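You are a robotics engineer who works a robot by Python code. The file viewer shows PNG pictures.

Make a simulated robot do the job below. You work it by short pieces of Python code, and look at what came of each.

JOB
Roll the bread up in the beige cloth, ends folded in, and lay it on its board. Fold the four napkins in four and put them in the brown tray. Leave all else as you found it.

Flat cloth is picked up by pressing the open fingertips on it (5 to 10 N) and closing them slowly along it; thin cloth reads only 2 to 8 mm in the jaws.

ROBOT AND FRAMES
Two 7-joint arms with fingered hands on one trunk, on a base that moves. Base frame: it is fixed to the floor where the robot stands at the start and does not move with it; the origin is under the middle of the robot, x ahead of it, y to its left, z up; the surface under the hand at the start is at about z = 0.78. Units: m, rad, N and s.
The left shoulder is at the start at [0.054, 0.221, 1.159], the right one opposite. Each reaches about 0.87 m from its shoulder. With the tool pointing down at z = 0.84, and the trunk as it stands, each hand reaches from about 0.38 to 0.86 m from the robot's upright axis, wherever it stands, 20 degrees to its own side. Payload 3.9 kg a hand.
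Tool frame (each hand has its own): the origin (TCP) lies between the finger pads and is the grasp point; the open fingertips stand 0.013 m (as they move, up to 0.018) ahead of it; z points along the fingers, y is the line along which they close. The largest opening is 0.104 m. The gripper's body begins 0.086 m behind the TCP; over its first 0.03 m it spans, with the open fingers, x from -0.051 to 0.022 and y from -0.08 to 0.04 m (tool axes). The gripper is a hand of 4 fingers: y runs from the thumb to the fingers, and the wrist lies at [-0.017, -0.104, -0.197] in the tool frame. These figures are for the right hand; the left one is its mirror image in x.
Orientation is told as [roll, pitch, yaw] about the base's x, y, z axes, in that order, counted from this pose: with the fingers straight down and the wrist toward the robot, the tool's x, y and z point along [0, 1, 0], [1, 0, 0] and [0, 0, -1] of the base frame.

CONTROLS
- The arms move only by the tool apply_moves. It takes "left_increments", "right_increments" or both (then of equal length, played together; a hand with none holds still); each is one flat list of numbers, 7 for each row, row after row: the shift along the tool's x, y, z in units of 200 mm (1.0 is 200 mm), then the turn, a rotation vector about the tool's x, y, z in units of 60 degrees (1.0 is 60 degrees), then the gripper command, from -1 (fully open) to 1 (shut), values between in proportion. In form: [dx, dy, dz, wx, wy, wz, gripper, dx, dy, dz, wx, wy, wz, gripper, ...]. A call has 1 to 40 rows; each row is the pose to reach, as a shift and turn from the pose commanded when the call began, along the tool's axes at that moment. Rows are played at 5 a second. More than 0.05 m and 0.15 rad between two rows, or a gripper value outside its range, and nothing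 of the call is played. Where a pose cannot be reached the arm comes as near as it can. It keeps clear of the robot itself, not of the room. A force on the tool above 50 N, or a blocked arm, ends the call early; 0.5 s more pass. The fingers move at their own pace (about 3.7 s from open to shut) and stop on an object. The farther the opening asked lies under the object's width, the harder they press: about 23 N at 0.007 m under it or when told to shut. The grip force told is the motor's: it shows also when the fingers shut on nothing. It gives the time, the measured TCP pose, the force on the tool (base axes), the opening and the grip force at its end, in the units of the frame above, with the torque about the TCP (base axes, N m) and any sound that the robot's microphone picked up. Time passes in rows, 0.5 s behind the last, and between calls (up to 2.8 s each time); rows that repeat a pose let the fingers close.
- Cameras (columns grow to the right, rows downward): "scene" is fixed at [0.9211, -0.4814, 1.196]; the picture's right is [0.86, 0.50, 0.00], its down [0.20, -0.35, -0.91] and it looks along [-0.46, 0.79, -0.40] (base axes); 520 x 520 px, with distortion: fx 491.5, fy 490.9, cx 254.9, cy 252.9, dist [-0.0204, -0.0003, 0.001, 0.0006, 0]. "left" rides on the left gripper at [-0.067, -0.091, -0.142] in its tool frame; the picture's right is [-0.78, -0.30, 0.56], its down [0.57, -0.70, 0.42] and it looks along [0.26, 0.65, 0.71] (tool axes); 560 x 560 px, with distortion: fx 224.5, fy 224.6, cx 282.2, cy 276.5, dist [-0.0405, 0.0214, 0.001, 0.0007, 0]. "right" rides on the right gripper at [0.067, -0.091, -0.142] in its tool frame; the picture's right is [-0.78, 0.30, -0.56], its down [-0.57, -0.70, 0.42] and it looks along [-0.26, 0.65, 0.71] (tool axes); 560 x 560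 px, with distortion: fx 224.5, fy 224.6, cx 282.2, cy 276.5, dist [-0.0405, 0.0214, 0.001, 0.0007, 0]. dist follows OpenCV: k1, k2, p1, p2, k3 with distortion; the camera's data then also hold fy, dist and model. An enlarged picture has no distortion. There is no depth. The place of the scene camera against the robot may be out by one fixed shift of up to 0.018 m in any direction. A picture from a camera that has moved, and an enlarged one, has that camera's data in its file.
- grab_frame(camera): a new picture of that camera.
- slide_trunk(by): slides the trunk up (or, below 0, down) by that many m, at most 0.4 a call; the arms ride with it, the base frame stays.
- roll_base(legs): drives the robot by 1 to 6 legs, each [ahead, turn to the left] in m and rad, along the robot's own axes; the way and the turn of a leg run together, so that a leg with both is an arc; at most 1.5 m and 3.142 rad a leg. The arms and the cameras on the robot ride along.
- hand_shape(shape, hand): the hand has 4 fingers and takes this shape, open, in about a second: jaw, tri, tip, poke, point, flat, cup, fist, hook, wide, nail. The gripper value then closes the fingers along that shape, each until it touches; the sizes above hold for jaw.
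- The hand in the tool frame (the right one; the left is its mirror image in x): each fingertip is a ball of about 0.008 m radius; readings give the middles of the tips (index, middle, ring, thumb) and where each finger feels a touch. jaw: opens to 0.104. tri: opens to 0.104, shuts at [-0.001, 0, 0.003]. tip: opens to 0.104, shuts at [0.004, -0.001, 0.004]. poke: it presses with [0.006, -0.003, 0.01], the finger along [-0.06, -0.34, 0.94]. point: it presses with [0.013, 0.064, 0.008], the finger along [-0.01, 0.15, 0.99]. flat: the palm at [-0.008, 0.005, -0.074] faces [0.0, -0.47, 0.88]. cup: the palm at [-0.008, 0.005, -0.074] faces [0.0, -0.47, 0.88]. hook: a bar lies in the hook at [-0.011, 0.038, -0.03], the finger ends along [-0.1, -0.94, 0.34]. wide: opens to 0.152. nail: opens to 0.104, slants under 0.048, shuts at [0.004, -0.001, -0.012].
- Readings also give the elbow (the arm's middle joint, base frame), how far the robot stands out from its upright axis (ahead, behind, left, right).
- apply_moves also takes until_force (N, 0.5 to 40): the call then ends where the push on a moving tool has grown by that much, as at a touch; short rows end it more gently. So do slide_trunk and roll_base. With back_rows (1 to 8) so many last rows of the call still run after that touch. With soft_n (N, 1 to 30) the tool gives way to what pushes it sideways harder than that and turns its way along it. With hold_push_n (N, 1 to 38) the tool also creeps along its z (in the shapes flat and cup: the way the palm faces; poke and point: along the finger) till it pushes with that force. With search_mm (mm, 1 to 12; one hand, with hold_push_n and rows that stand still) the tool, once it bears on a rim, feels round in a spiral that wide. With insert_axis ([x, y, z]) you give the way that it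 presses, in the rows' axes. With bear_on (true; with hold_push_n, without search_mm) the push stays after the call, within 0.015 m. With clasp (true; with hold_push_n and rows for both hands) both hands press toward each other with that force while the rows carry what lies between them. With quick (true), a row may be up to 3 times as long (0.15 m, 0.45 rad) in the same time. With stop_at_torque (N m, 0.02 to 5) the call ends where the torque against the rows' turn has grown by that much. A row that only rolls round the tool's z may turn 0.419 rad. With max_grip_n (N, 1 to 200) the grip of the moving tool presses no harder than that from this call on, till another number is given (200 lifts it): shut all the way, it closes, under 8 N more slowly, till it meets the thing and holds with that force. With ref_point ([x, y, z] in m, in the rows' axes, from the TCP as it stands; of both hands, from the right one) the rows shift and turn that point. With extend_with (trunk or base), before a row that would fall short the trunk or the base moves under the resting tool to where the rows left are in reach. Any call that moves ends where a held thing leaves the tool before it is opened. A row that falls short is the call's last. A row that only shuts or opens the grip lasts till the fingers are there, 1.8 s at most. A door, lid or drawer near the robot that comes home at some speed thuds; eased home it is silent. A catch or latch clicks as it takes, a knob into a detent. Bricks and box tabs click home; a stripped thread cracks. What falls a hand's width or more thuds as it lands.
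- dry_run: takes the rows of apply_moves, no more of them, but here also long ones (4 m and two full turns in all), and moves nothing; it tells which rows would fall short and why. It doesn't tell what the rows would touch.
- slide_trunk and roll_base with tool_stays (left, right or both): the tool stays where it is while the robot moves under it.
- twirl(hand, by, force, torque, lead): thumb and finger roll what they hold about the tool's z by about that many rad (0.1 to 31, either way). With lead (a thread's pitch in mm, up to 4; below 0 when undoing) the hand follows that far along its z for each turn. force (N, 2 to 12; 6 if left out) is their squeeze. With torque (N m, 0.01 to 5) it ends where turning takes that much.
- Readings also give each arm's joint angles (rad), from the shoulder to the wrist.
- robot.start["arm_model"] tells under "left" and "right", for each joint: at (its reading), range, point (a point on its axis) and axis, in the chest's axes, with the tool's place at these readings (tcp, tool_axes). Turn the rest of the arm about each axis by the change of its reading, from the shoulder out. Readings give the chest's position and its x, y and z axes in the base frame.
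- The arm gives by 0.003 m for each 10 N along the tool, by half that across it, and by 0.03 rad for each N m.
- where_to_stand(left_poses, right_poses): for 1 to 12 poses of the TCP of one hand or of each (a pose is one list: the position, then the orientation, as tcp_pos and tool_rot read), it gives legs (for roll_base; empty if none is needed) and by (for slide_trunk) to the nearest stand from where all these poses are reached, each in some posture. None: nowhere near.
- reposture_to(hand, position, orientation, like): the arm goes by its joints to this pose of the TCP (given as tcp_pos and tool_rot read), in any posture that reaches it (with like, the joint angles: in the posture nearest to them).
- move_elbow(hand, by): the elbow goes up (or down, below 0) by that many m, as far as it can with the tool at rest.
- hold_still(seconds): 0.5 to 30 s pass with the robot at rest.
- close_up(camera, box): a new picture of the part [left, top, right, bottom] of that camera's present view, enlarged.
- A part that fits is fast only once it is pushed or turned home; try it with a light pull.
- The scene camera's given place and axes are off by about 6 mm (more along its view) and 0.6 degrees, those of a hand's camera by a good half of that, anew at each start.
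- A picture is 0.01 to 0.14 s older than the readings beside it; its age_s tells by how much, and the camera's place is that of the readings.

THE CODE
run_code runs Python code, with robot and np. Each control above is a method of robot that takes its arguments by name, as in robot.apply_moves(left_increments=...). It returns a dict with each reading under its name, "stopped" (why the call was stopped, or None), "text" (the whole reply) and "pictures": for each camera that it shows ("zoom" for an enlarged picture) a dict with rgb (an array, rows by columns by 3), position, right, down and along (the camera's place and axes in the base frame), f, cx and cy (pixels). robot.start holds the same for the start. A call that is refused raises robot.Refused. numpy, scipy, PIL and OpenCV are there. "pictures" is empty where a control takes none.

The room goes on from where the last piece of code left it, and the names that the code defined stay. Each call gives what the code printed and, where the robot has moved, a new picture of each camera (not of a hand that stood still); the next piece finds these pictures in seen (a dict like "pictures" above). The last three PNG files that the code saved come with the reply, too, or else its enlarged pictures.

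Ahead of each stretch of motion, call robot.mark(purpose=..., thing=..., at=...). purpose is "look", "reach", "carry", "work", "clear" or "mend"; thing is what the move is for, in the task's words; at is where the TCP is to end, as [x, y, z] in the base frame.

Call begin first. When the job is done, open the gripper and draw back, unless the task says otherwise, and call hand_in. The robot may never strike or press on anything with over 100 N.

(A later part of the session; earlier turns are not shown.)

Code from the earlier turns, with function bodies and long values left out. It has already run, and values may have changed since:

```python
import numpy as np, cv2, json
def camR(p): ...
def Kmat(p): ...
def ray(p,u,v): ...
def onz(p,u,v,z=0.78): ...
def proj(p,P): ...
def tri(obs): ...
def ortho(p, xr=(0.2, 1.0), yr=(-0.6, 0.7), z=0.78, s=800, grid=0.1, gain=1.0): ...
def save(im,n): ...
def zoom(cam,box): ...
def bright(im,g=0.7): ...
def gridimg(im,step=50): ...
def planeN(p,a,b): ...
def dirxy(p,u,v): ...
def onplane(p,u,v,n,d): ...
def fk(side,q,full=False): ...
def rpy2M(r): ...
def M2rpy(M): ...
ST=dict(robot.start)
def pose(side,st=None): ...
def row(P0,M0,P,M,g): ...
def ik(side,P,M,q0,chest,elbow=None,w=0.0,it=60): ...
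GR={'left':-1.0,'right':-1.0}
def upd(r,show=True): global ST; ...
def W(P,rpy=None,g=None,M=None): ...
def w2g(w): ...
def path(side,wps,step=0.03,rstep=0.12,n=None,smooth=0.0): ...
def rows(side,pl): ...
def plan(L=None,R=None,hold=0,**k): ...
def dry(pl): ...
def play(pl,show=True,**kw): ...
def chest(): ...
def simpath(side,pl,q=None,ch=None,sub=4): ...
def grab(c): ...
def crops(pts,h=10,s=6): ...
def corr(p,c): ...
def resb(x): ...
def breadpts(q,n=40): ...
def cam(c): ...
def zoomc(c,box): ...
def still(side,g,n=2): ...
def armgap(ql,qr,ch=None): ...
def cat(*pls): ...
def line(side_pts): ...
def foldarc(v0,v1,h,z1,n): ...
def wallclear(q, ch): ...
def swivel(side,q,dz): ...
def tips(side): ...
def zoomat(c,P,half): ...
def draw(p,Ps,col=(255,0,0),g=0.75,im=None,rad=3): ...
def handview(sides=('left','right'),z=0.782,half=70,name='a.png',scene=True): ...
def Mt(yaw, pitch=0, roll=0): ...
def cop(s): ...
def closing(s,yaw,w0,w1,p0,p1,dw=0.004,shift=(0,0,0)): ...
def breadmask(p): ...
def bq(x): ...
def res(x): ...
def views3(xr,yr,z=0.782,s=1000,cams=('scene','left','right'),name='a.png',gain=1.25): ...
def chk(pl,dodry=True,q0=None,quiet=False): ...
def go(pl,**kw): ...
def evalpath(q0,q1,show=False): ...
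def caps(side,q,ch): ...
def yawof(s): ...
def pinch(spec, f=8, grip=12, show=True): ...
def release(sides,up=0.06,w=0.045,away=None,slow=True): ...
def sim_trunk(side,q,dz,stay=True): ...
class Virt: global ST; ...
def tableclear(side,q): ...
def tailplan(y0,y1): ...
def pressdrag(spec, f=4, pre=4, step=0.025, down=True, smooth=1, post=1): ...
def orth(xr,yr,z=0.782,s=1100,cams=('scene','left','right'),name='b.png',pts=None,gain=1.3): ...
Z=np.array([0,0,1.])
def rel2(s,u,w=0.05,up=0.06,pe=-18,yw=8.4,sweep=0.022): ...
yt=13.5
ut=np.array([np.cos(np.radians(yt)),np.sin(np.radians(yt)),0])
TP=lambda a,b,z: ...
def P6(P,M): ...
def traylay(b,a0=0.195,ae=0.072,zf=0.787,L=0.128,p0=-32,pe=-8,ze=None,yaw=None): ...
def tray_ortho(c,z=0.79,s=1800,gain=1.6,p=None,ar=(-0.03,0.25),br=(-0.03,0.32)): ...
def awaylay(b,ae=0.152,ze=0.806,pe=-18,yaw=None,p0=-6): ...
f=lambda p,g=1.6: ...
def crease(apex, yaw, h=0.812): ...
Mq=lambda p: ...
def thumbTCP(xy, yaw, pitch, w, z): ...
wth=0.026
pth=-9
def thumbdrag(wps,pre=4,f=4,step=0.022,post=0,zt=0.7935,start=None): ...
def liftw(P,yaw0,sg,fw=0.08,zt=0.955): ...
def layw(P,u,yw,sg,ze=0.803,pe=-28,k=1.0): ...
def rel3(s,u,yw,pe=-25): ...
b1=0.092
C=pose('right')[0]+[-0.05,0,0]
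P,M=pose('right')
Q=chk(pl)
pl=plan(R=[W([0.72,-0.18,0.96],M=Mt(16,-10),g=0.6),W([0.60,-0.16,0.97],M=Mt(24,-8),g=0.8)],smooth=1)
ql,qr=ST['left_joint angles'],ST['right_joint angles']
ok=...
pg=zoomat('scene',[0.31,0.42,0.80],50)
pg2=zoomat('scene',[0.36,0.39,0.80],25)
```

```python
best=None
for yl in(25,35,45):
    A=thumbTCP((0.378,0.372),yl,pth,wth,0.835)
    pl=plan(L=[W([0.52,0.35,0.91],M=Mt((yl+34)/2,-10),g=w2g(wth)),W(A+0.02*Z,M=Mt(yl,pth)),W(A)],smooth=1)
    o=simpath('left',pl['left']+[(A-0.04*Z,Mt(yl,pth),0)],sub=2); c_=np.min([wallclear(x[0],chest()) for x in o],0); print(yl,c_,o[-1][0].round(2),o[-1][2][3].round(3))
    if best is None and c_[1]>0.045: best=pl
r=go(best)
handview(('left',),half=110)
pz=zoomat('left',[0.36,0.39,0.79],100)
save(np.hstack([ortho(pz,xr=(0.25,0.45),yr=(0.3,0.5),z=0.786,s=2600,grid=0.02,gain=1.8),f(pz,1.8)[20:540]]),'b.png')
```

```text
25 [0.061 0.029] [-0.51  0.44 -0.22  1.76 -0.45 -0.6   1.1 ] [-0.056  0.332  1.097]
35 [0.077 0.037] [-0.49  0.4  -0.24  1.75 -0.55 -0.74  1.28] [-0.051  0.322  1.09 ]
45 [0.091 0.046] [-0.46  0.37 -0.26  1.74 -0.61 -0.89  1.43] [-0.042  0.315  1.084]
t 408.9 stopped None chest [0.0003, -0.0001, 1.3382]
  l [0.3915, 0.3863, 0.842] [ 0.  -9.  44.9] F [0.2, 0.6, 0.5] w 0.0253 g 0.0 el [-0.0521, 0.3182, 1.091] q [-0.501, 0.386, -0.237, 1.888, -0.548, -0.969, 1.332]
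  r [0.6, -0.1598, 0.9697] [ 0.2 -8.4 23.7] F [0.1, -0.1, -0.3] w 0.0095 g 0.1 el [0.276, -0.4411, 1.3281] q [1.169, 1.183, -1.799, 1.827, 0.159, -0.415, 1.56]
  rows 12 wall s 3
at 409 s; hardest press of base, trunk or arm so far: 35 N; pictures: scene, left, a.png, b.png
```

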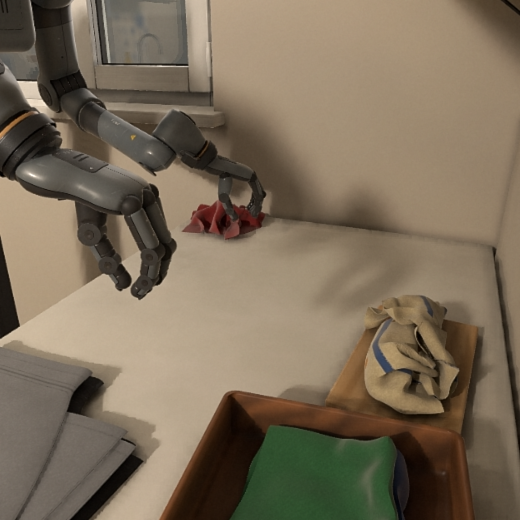

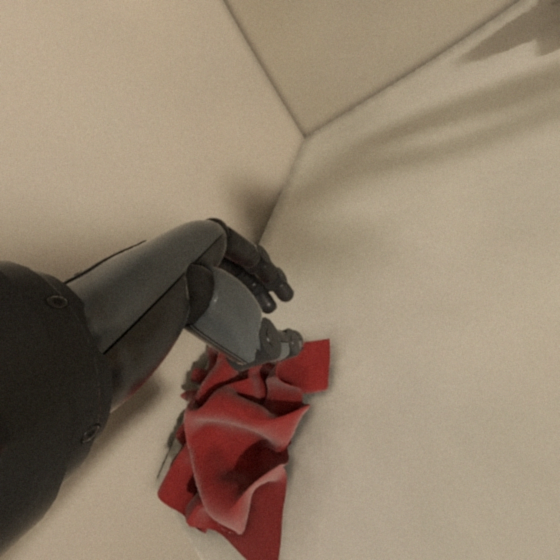

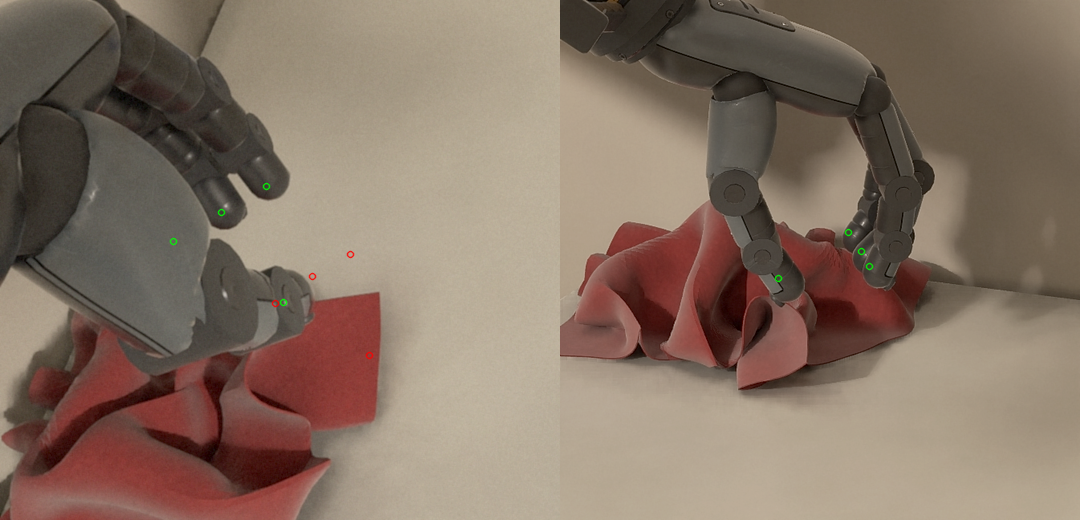

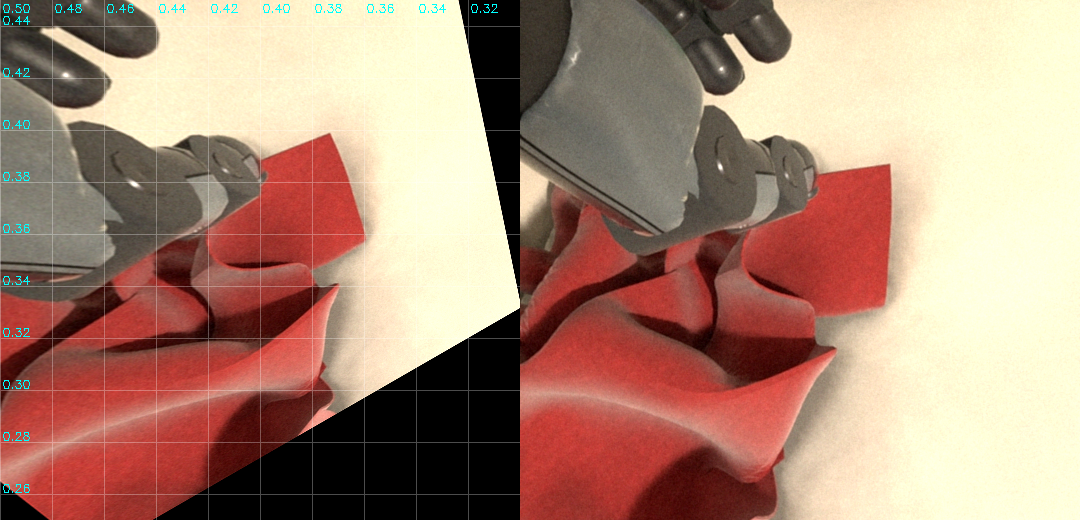

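```python
print(tri([(pg2,345,333),(pz,370,185)])); print(tri([(pg2,195,389),(pz,366,325)])); print(tips('left').round(4))
print(onz(pg2,195,389,0.786),onz(pz,366,325,0.786))
```

```text
(array([0.3956, 0.3644, 0.7995]), [array([-0.5,  0.4]), array([-0.2, -0.4])])
(array([0.3585, 0.3626, 0.7801]), [array([-2.5,  1.1]), array([-0.9, -1.9])])
[[0.4117 0.3942 0.8407]
 [0.3988 0.4085 0.8421]
 [0.3836 0.422  0.8452]
 [0.3769 0.371  0.8361]]
[0.367  0.3509 0.786 ] [0.3581 0.3588 0.786 ]
at 409 s; hardest press of base, trunk or arm so far: 35 N; pictures: none, as the robot has not moved
```

```python
robot.mark(purpose='carry',thing='red napkin to the clear part of the table',at=[0.66,0.03,0.80])
r=thumbdrag([((0.47,0.29),30),((0.575,0.16),10)],start=(0.388,0.379),f=5)
views3((0.15,0.75),(-0.1,0.62),s=800,name='b.png',gain=1.4)
save(np.hstack([f(zoomat('scene',[0.45,0.3,0.79],95),1.7),f(zoomat('left',tips('left')[3],45),1.7)[20:540]]),'a.png')
```

```text
t 414.3 stopped None chest [0.0006, -0.0004, 1.3377]
  l [0.5961, 0.1636, 0.797] [ 0.1 -8.7 10.3] F [0.1, 0.3, 0.6] w 0.0265 g 0.1 el [0.145, 0.2658, 1.0598] q [0.164, 0.213, -0.546, 1.255, -0.44, -0.752, 1.077]
  r [0.6002, -0.1601, 0.9697] [ 0.2 -8.4 23.7] F [0.3, 0.2, -0.1] w 0.0095 g 0.0 el [0.2749, -0.441, 1.328] q [1.171, 1.183, -1.799, 1.829, 0.161, -0.415, 1.559]
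  rows 18 wall s 11
at 414 s; hardest press of base, trunk or arm so far: 35 N; pictures: scene, left, b.png, a.png
```

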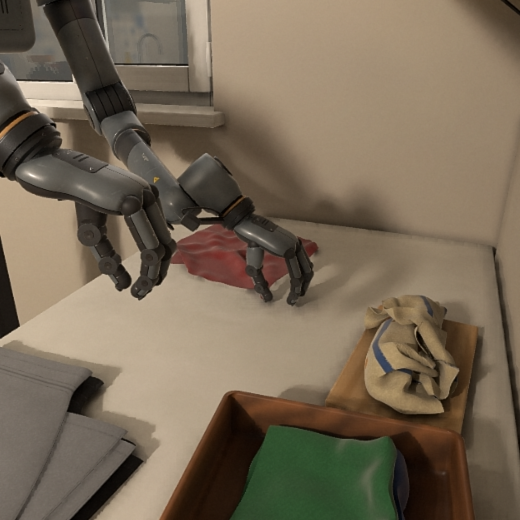

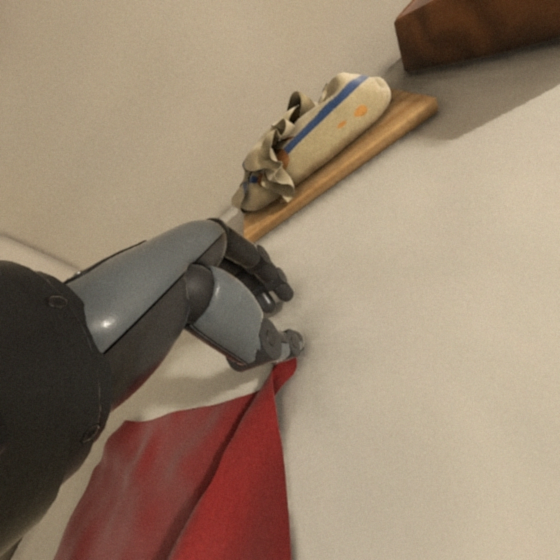

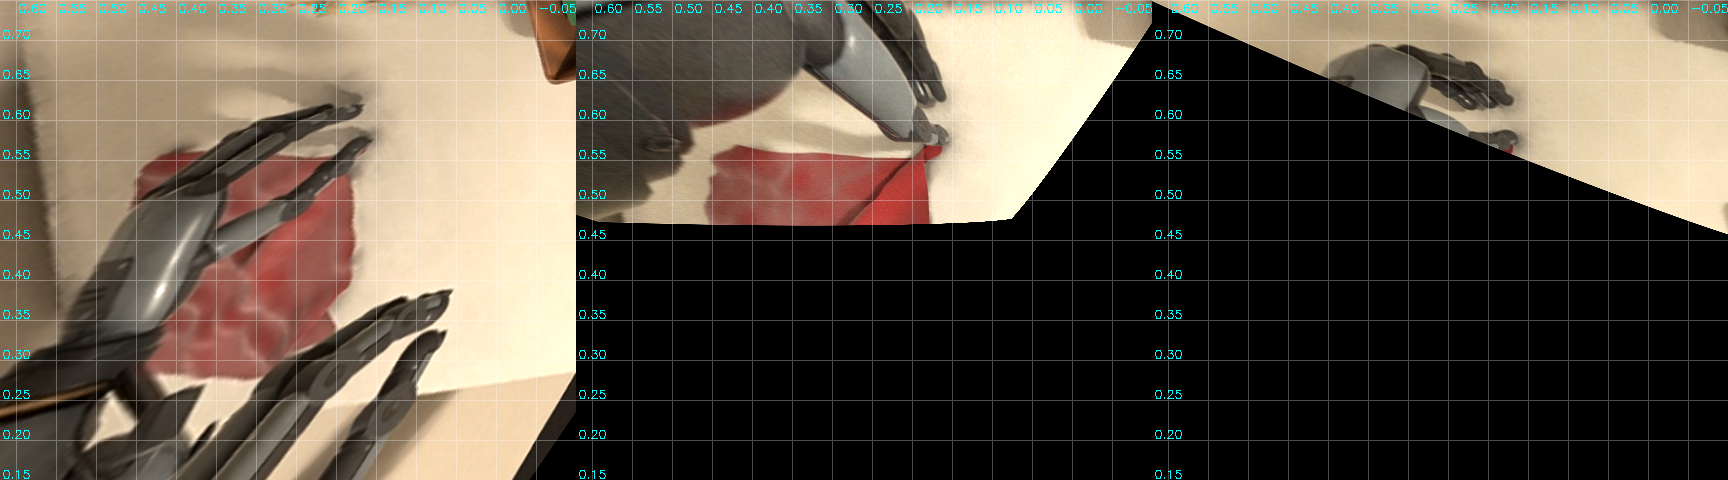

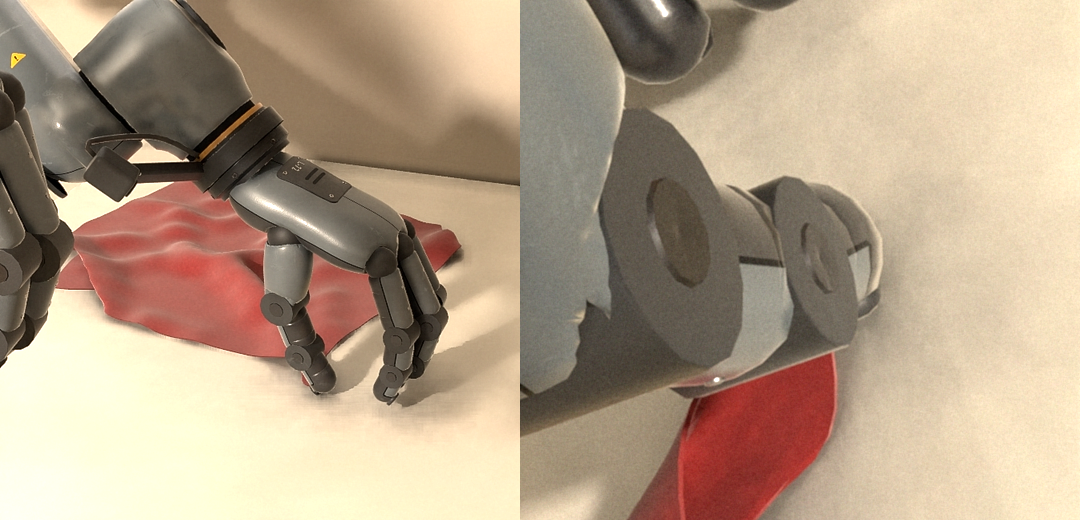

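```python
ps=zoomat('scene',[0.42,0.3,0.79],85); pq=zoomat('left',[0.53,0.24,0.785],110)
save(np.hstack([ortho(ps,xr=(0.22,0.65),yr=(0.1,0.52),z=0.784,s=1300,grid=0.05,gain=1.6),ortho(pq,xr=(0.22,0.65),yr=(0.1,0.52),z=0.784,s=1300,grid=0.05,gain=1.6)]),'a.png')
save(np.hstack([f(zoomat('scene',[0.35,0.2,0.79],35),1.7),f(zoomat('scene',[0.54,0.18,0.79],30),1.7),f(zoomat('scene',[0.55,0.43,0.79],25),1.7)]),'b.png')
```

```text
at 414 s; hardest press of base, trunk or arm so far: 35 N; pictures: a.png, b.png
```

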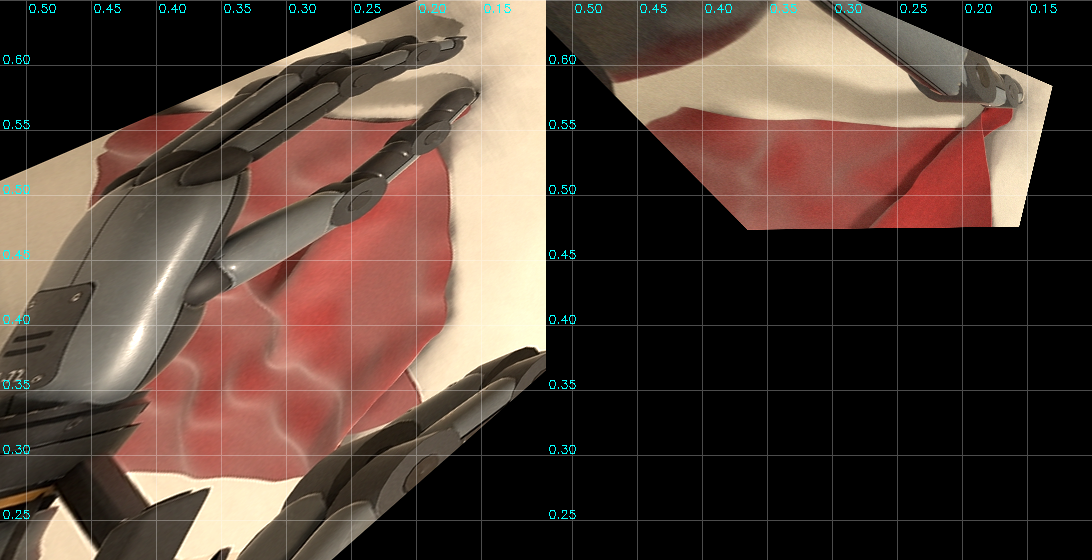

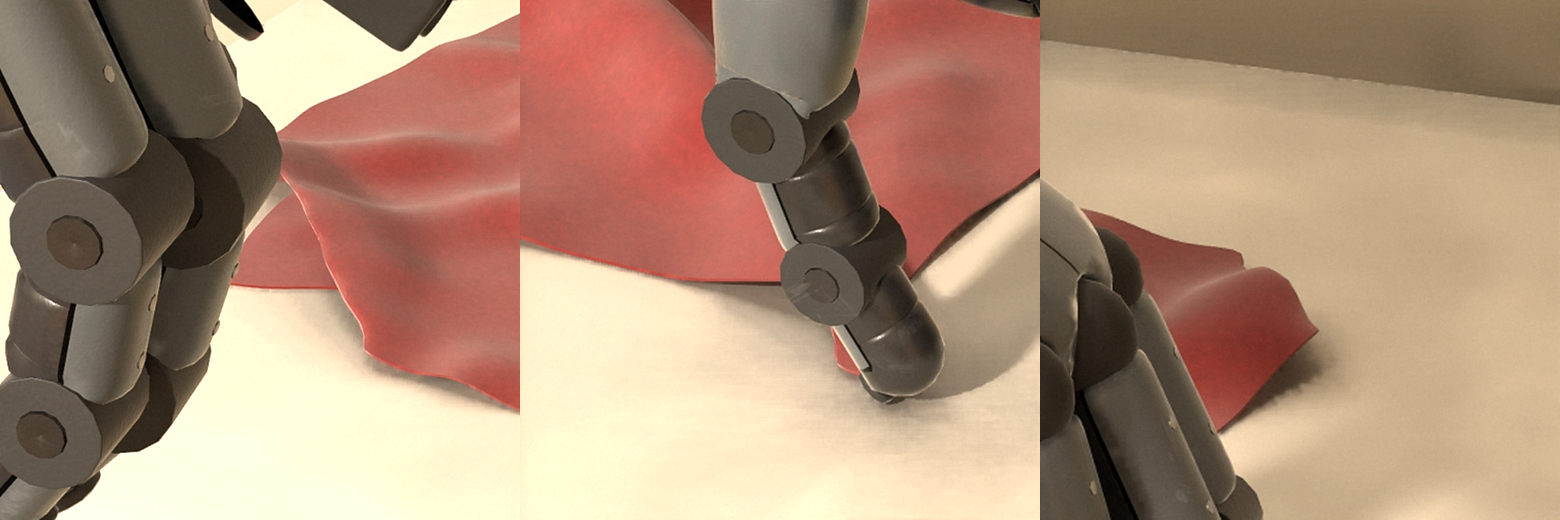

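```python
PL,ML=pose('left'); pRr=np.array([0.458,0.198]); g9=w2g(0.088)
pl=plan(L=[W(PL+0.04*Z),W([0.61,0.27,0.90],M=Mt(14,-8)),W([0.62,0.40,0.92],M=Mt(24,-8),g=0.3)],R=[W([0.53,-0.02,0.92],M=Mt(14,-4),g=0),W([0.47,0.14,0.86],M=Mt(8,-1),g=g9),W([*pRr,0.83],M=Mt(4,-0.5)),W([*pRr,0.815])],smooth=1)
Q=chk(pl); print(Q['gaps'])
if Q['ok']:
    robot.mark(purpose='reach',thing='red napkin, right edge',at=[*pRr,0.815])
    r=go(pl)
    orth((0.22,0.68),(0.05,0.55),gain=1.5)
```

```text
left err 0.0000 margin [1.29 0.63 2.02 0.91 2.46 1.04 1.97] elbow [0.146 0.365 1.095] q [ 0.15  0.55 -0.22  1.53  0.03 -0.96  0.8 ] wall,sill [0.075 0.039]
  right err 0.0000 margin [1.81 0.31 0.74 0.62 2.53 0.82 1.09] elbow [ 0.297 -0.135  1.163] q [ 0.98 -0.09 -1.82  1.09  0.33 -1.14  1.91] 
  gap (0.047, 2, 8) row 13 of 15
  dry: every row is in reach
[0.191, 0.159, 0.137, 0.12, 0.101, 0.086, 0.074, 0.067, 0.063, 0.059, 0.055, 0.05, 0.047, 0.049, 0.063]
t 417.9 stopped None chest [0.0004, -0.0005, 1.3384]
  l [0.6198, 0.4014, 0.92] [-0.3 -8.  24.1] F [0.3, 0.3, 0.8] w 0.0361 g 0.0 el [0.1449, 0.366, 1.096] q [0.154, 0.548, -0.213, 1.527, 0.04, -0.953, 0.798]
  r [0.4567, 0.197, 0.8141] [-0.5 -0.3  4.3] F [0.1, -0.2, -0.1] w 0.0899 g 0.0 el [0.2939, -0.1349, 1.161] q [0.965, -0.091, -1.812, 1.089, 0.321, -1.141, 1.885]
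  rows 15 wall s 5
at 418 s; hardest press of base, trunk or arm so far: 35 N; pictures: scene, right, left, b.png
```

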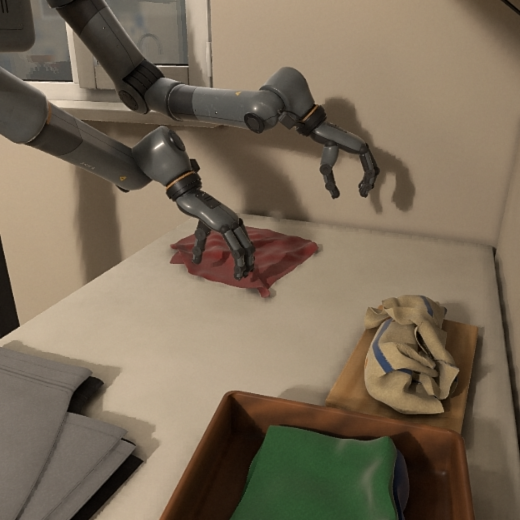

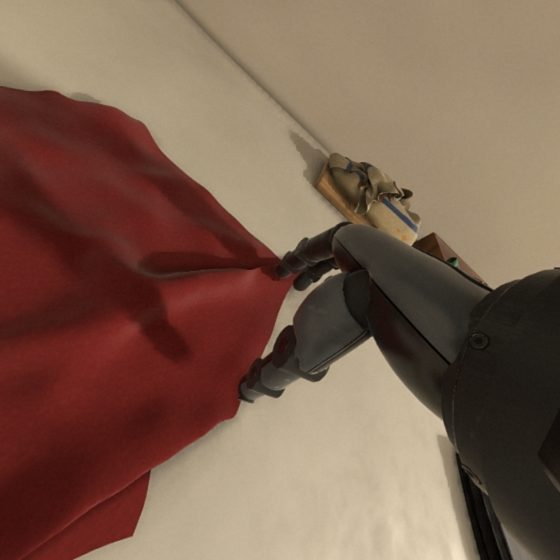

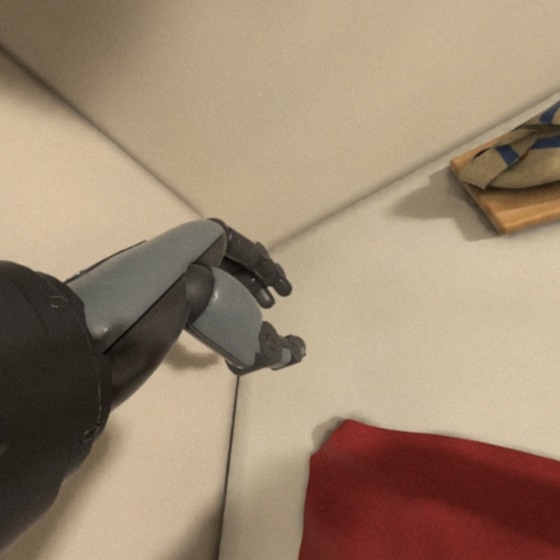

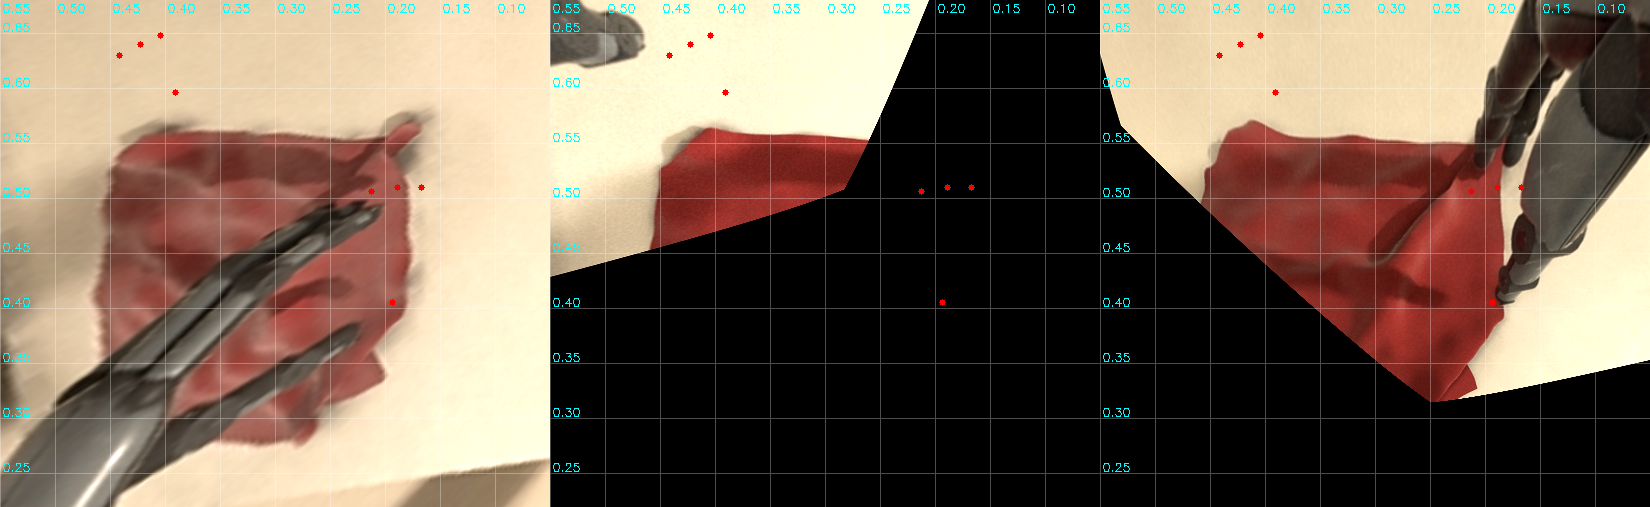

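```python
robot.mark(purpose='work',thing='red napkin: draw it flat',at=[0.53,0.0,0.794])
go(plan(R=[W([0.458,0.2,0.797],M=Mt(0,-0.5))],step=0.02),show=False)
P,M=pose('right')
pl=plan(R=[W([0.49,0.11,0.7955],M=Mt(3,-0.5)),W([0.535,-0.005,0.7955],M=Mt(7,-0.5))],step=0.018,smooth=1,hold=1)
r=go(cat({'right':[(np.r_[P[:2],0.7955],M,GR['right'])]*4},pl),hold_push_n=5)
orth((0.28,0.75),(-0.1,0.4),gain=1.5,cams=('scene','right'))
save(f(zoomat('scene',[0.53,0.12,0.79],115),1.6),'a.png')
```

```text
t 422.7 stopped None chest [-0.0008, 0.0004, 1.3383]
  l [0.6191, 0.4017, 0.9202] [-0.3 -8.  24.1] F [-0.1, 0.5, 0.6] w 0.0361 g 0.1 el [0.1449, 0.366, 1.096] q [0.152, 0.548, -0.213, 1.527, 0.04, -0.953, 0.798]
  r [0.5347, -0.0041, 0.7923] [ 0.3 -0.2  7.1] F [-0.4, 0.4, 5.7] w 0.0858 g 2.6 el [0.309, -0.2999, 1.1769] q [0.901, 0.49, -1.765, 1.391, 0.145, -0.853, 1.806]
  rows 18 wall s 12
at 423 s; hardest press of base, trunk or arm so far: 35 N; pictures: scene, right, b.png, a.png
```

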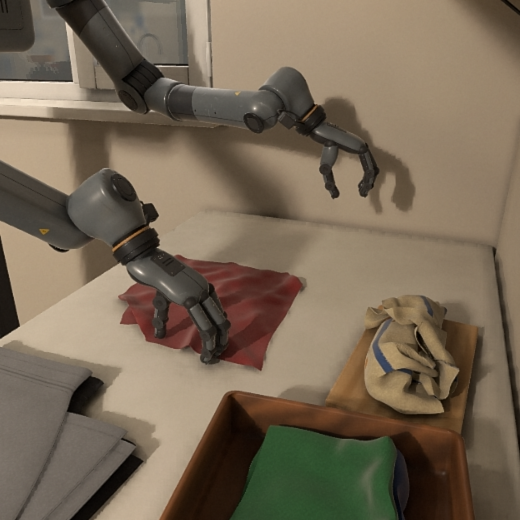

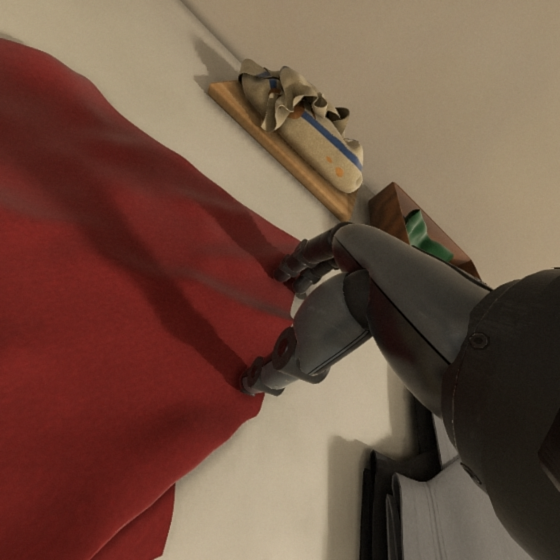

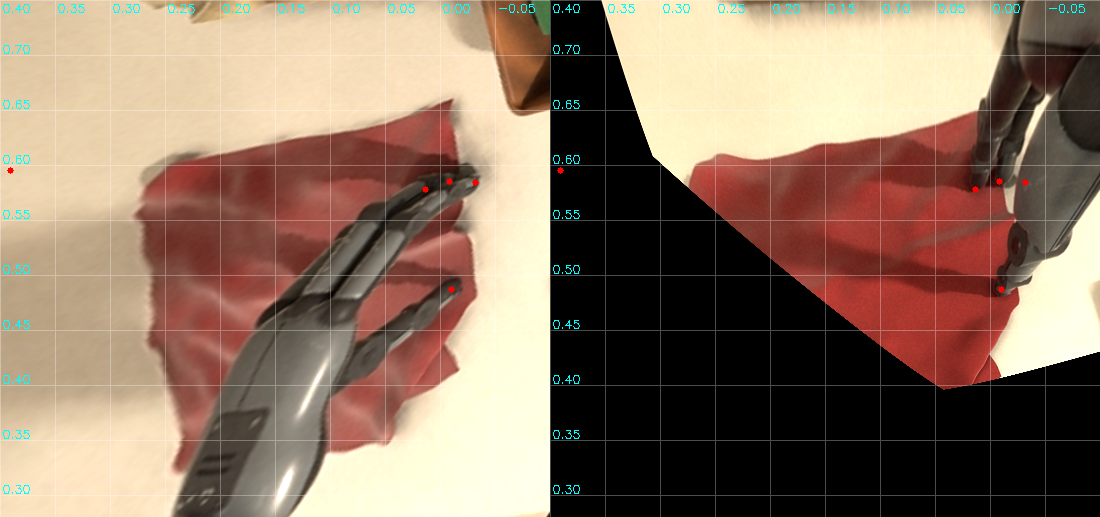

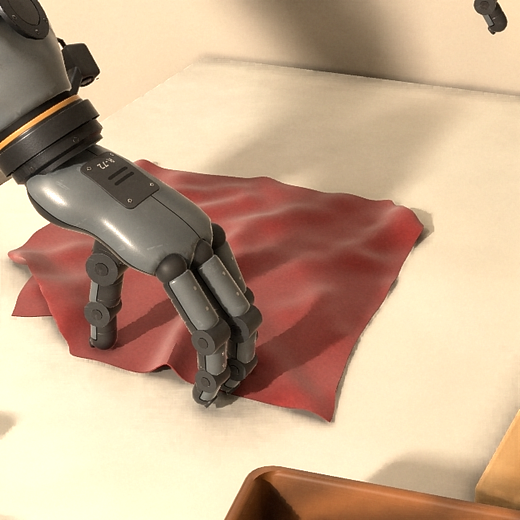

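```python
PL,ML=pose('left'); PR,MR=pose('right')
aL=np.array([0.465,0.222]); aR=np.array([0.497,0.023]); ywL,ywR=8.5,8.5; gw=w2g(0.054)
robot.mark(purpose='reach',thing='red napkin, middle line',at=[*aL,0.805])
pl=plan(L=[W([0.52,0.28,0.87],M=Mt(14,-3),g=gw),W([*aL,0.83],M=Mt(ywL,-0.3)),W([*aL,0.807])],R=[W(PR+[0,0,0.028]),W([0.51,0.012,0.83],M=Mt(ywR,-0.6),g=gw),W([*aR,0.822]),W([*aR,0.807])],step=0.028,smooth=1)
Q=chk(pl); print(Q['gaps'])
if Q['ok']:
    r=go(pl)
    orth((0.27,0.72),(-0.1,0.35),gain=1.5,s=1200)
```

```text
left err 0.0000 margin [0.95 0.8  2.06 0.69 2.64 1.01 2.16] elbow [0.033 0.323 1.068] q [-0.2   0.4  -0.5   1.75 -0.22 -0.89  0.84] wall,sill [0.075 0.035]
  right err 0.0000 margin [2.03 0.89 0.79 0.94 2.68 1.01 1.17] elbow [ 0.308 -0.299  1.176] q [ 0.9   0.49 -1.78  1.52  0.11 -0.97  1.83] 
  gap (0.024, 8, 8) row 10 of 10
  dry: every row is in reach
[0.205, 0.183, 0.161, 0.14, 0.115, 0.091, 0.067, 0.045, 0.03, 0.024]
t 425.4 stopped None chest [0.0002, 0.0003, 1.3385]
  l [0.465, 0.2221, 0.8062] [ 0.1 -0.3  8.3] F [0.2, 0.2, 0.7] w 0.053 g 0.0 el [0.0331, 0.3219, 1.0679] q [-0.206, 0.398, -0.499, 1.751, -0.225, -0.887, 0.834]
  r [0.4976, 0.0226, 0.8039] [-0.2 -0.9  8.2] F [0.2, -0.1, 0.0] w 0.0521 g 0.0 el [0.3059, -0.2978, 1.1721] q [0.885, 0.476, -1.77, 1.503, 0.098, -0.979, 1.827]
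  rows 10 wall s 4
at 425 s; hardest press of base, trunk or arm so far: 35 N; pictures: scene, right, left, b.png
```

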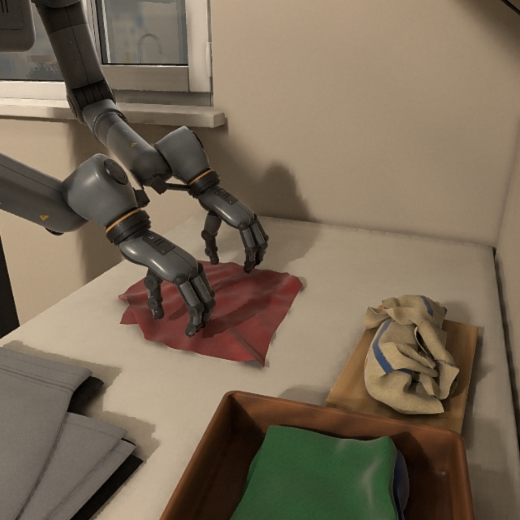

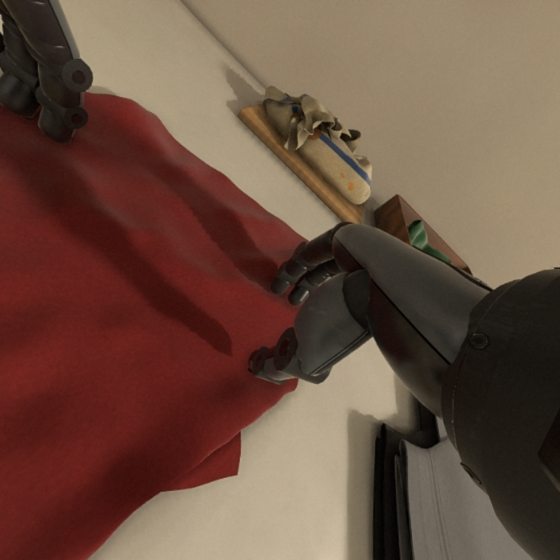

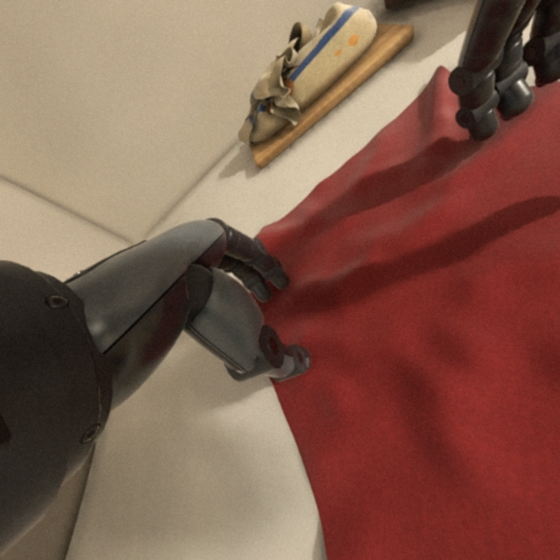

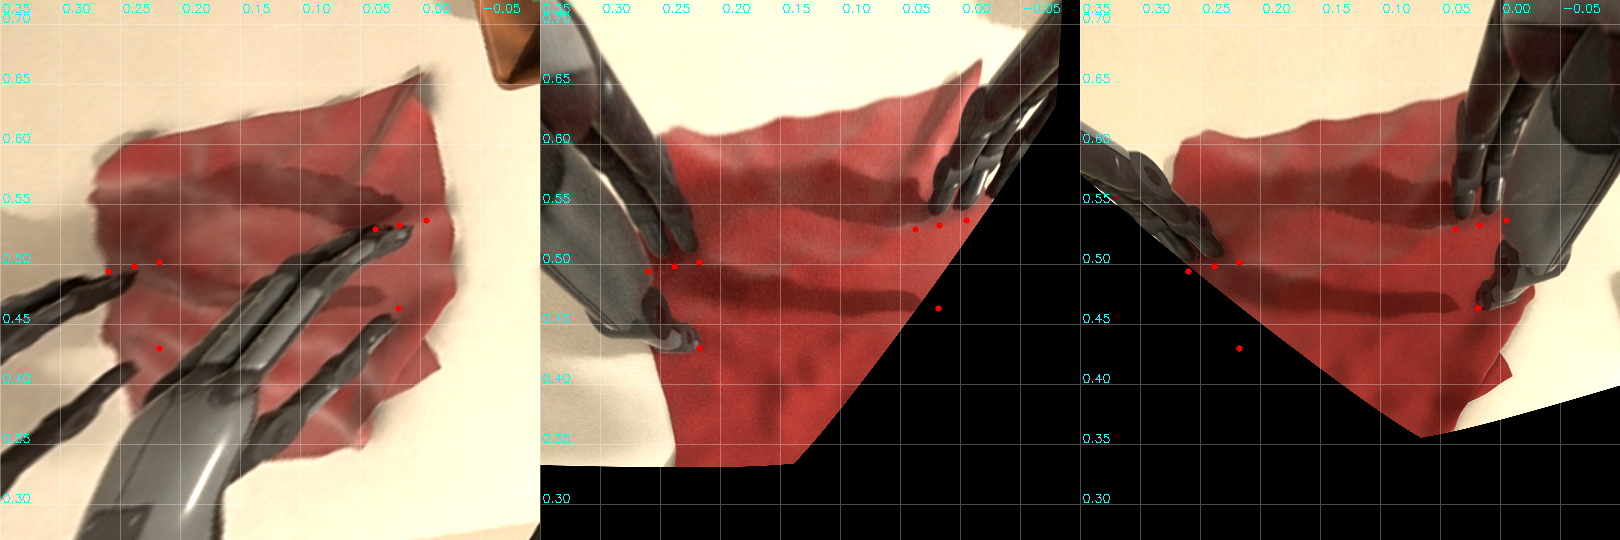

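```python
robot.mark(purpose='work',thing='red napkin: pinch the middle line',at=[*aL,0.794])
r=pinch({'left':dict(off=(0.0005,-0.002),yaw=ywL,p=(0.0,-0.8,-1.7)),'right':dict(off=(-0.0005,-0.001),yaw=ywR,p=(-0.4,-1.2,-2.1))},f=8,grip=12)
orth((0.27,0.72),(-0.1,0.35),gain=1.5,s=1200)
save(np.hstack([f(zoomat('scene',pose('right')[0],40)),f(zoomat('scene',pose('left')[0],40)),f(zoomat('left',pose('left')[0],80))[20:540]]),'a.png')
```

```text
t 429.7 stopped None chest [-0.0016, -0.0008, 1.3384]
  l [0.4671, 0.2191, 0.7916] [ 0.  -2.   8.5] F [1.6, 0.1, 8.3] w 0.0124 g 12.5 el [0.032, 0.3129, 1.065] q [-0.208, 0.365, -0.499, 1.681, -0.29, -0.812, 0.869]
  r [0.4979, 0.0221, 0.7913] [ 0.4 -2.5  8.7] F [1.2, -0.9, 9.0] w 0.008 g 11.6 el [0.299, -0.2961, 1.163] q [0.848, 0.459, -1.772, 1.445, 0.026, -0.941, 1.855]
  rows 19 wall s 15
left cop [-0.0125 -0.0009] [[-0.0078, 0.0119, 0.0037], [0.011, 0.0116, 0.0027], [0.0305, 0.0098, 0.0007], [0.0001, -0.005, 0.0004]]
right cop [0.0137 0.0067] [[0.0076, 0.0098, 0.003], [-0.0106, 0.0093, 0.002], [-0.0304, 0.0065, 0.0], [0.0011, -0.004, 0.0001]]
at 430 s; hardest press of base, trunk or arm so far: 35 N; pictures: scene, right, left, b.png, a.png
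```

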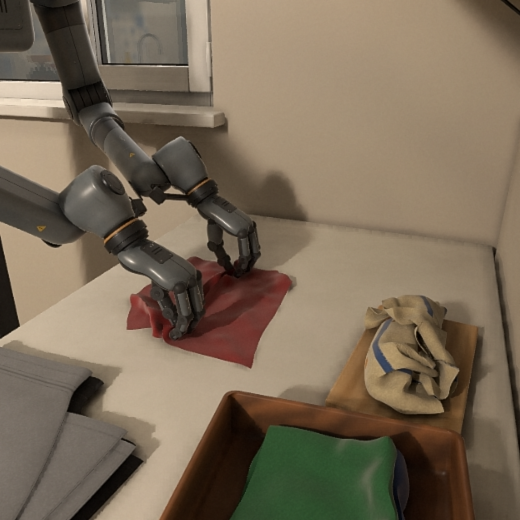

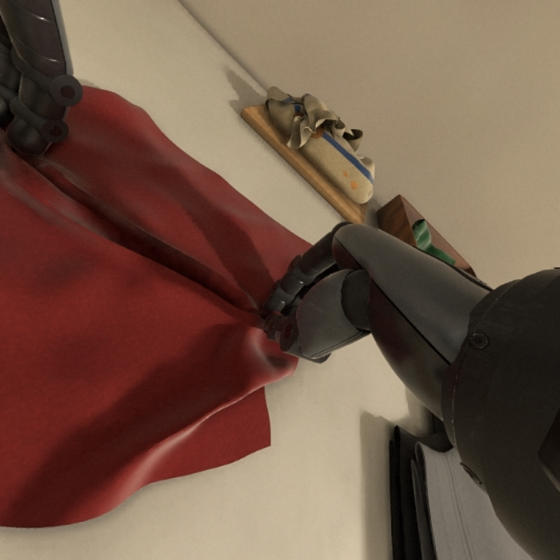

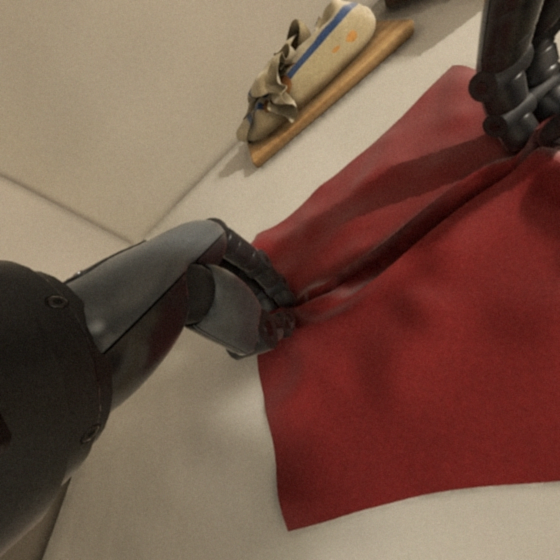

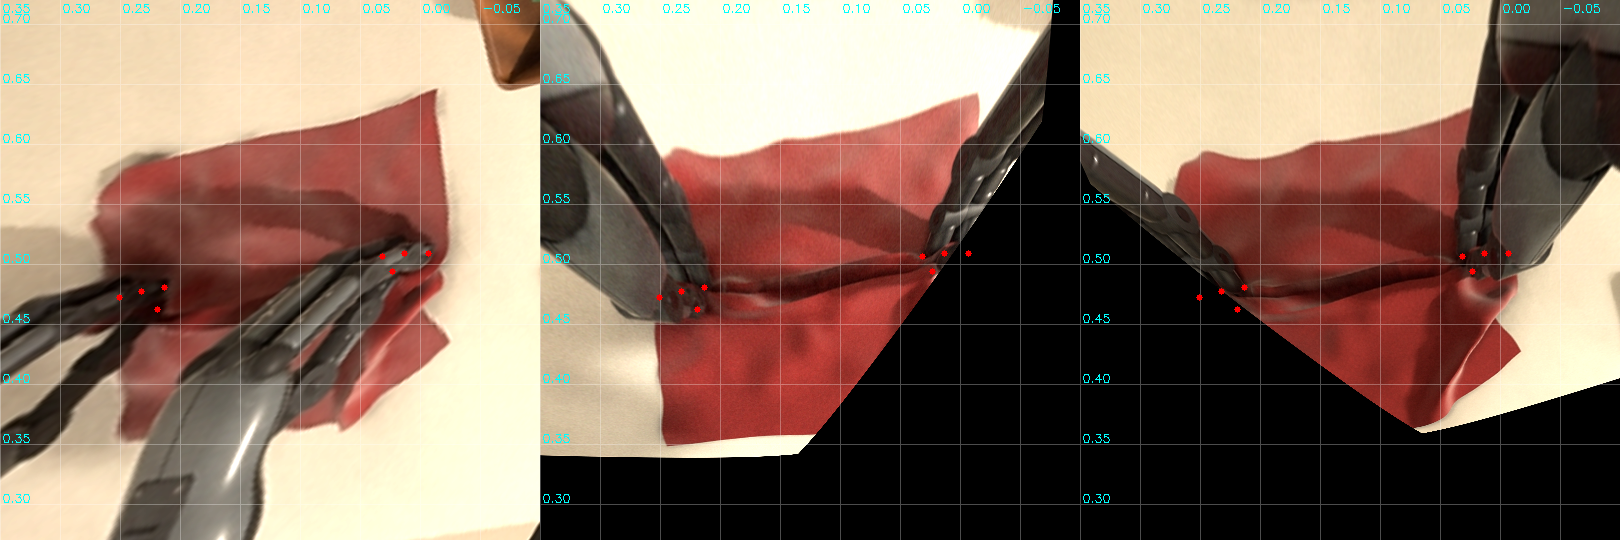

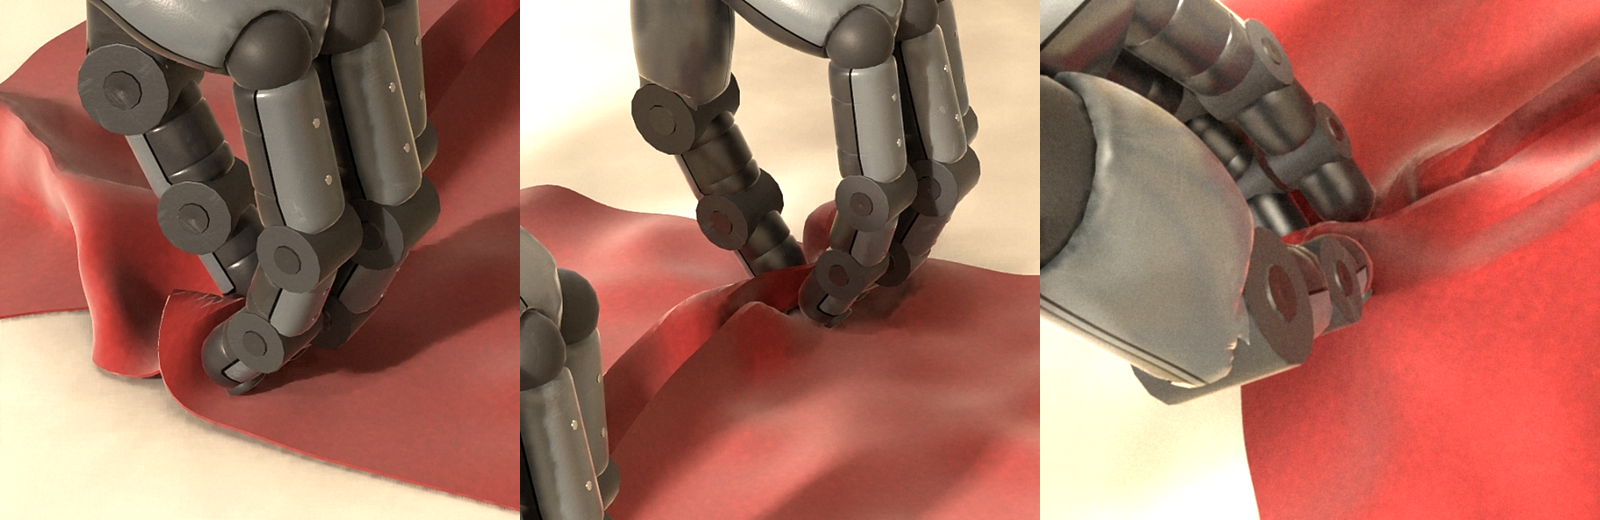

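```python
PL,ML=pose('left'); PR,MR=pose('right'); yw=8.5
u=np.array([np.cos(np.radians(yw)),np.sin(np.radians(yw)),0]); v=np.array([-u[1],u[0],0]); sh=-0.025*v
pl=plan(L=liftw(PL,ywL,0.5,fw=0.11,zt=0.96),R=liftw(PR,ywR,-0.5,fw=0.11,zt=0.96),step=0.02,smooth=1)
Q=chk(pl)
robot.mark(purpose='work',thing='red napkin: first fold',at=list(pl['left'][-1][0]))
if Q['ok']:
    r=go(pl,max_grip_n=16)
    print(ST['left_fingertips'],ST['right_fingertips'])
    C=(pose('left')[0]+pose('right')[0])/2-[0,0,0.07]
    PR=pose('right')[0]; PL=pose('left')[0]
    ps=zoomat('scene',C,110); pr=zoomat('right',PR+[0,0,-0.10],90); pq=zoomat('left',PL+[0,0,-0.1],90)
    save(np.hstack([f(ps),f(pr)[20:540],f(pq)[20:540]]),'a.png')
```

```text
left err 0.0000 margin [0.94 0.78 2.07 0.52 2.6  0.73 2.16] elbow [0.143 0.315 1.073] q [ 0.15  0.38 -0.4   1.83 -0.04 -1.27  0.72] wall,sill [0.103 0.053]
  right err 0.0000 margin [1.81 0.9  0.81 0.71 2.4  0.94 1.17] elbow [ 0.346 -0.318  1.262] q [ 1.16  0.64 -1.6   1.63  0.47 -0.96  1.53] 
  gap (0.022, 8, 8) row 4 of 12
  dry: every row is in reach
t 433.2 stopped None chest [0.0006, -0.0002, 1.3388]
  l [0.579, 0.2126, 0.9553] [ 0.  -3.  10.6] F [0.4, 0.3, 0.3] w 0.0059 g 16.4 el [0.141, 0.315, 1.072] q [0.141, 0.374, -0.405, 1.833, -0.045, -1.257, 0.73]
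  r [0.6116, 0.0133, 0.9534] [-0.3 -2.3 10.3] F [-0.1, 0.1, -0.1] w 0.0038 g 16.1 el [0.3471, -0.315, 1.258] q [1.152, 0.623, -1.6, 1.611, 0.471, -0.963, 1.517]
  rows 12 wall s 15
[[-0.0078, 0.0106, 0.0035], [0.0115, 0.0108, 0.0035], [0.0302, 0.0062, 0.0], [0.0004, -0.0049, 0.0011]] [[0.0074, 0.0086, 0.0038], [-0.0109, 0.0084, 0.003], [-0.0302, 0.0043, 0.0001], [-0.0007, -0.004, 0.0013]]
at 434 s; hardest press of base, trunk or arm so far: 35 N; pictures: scene, right, left, a.png
```

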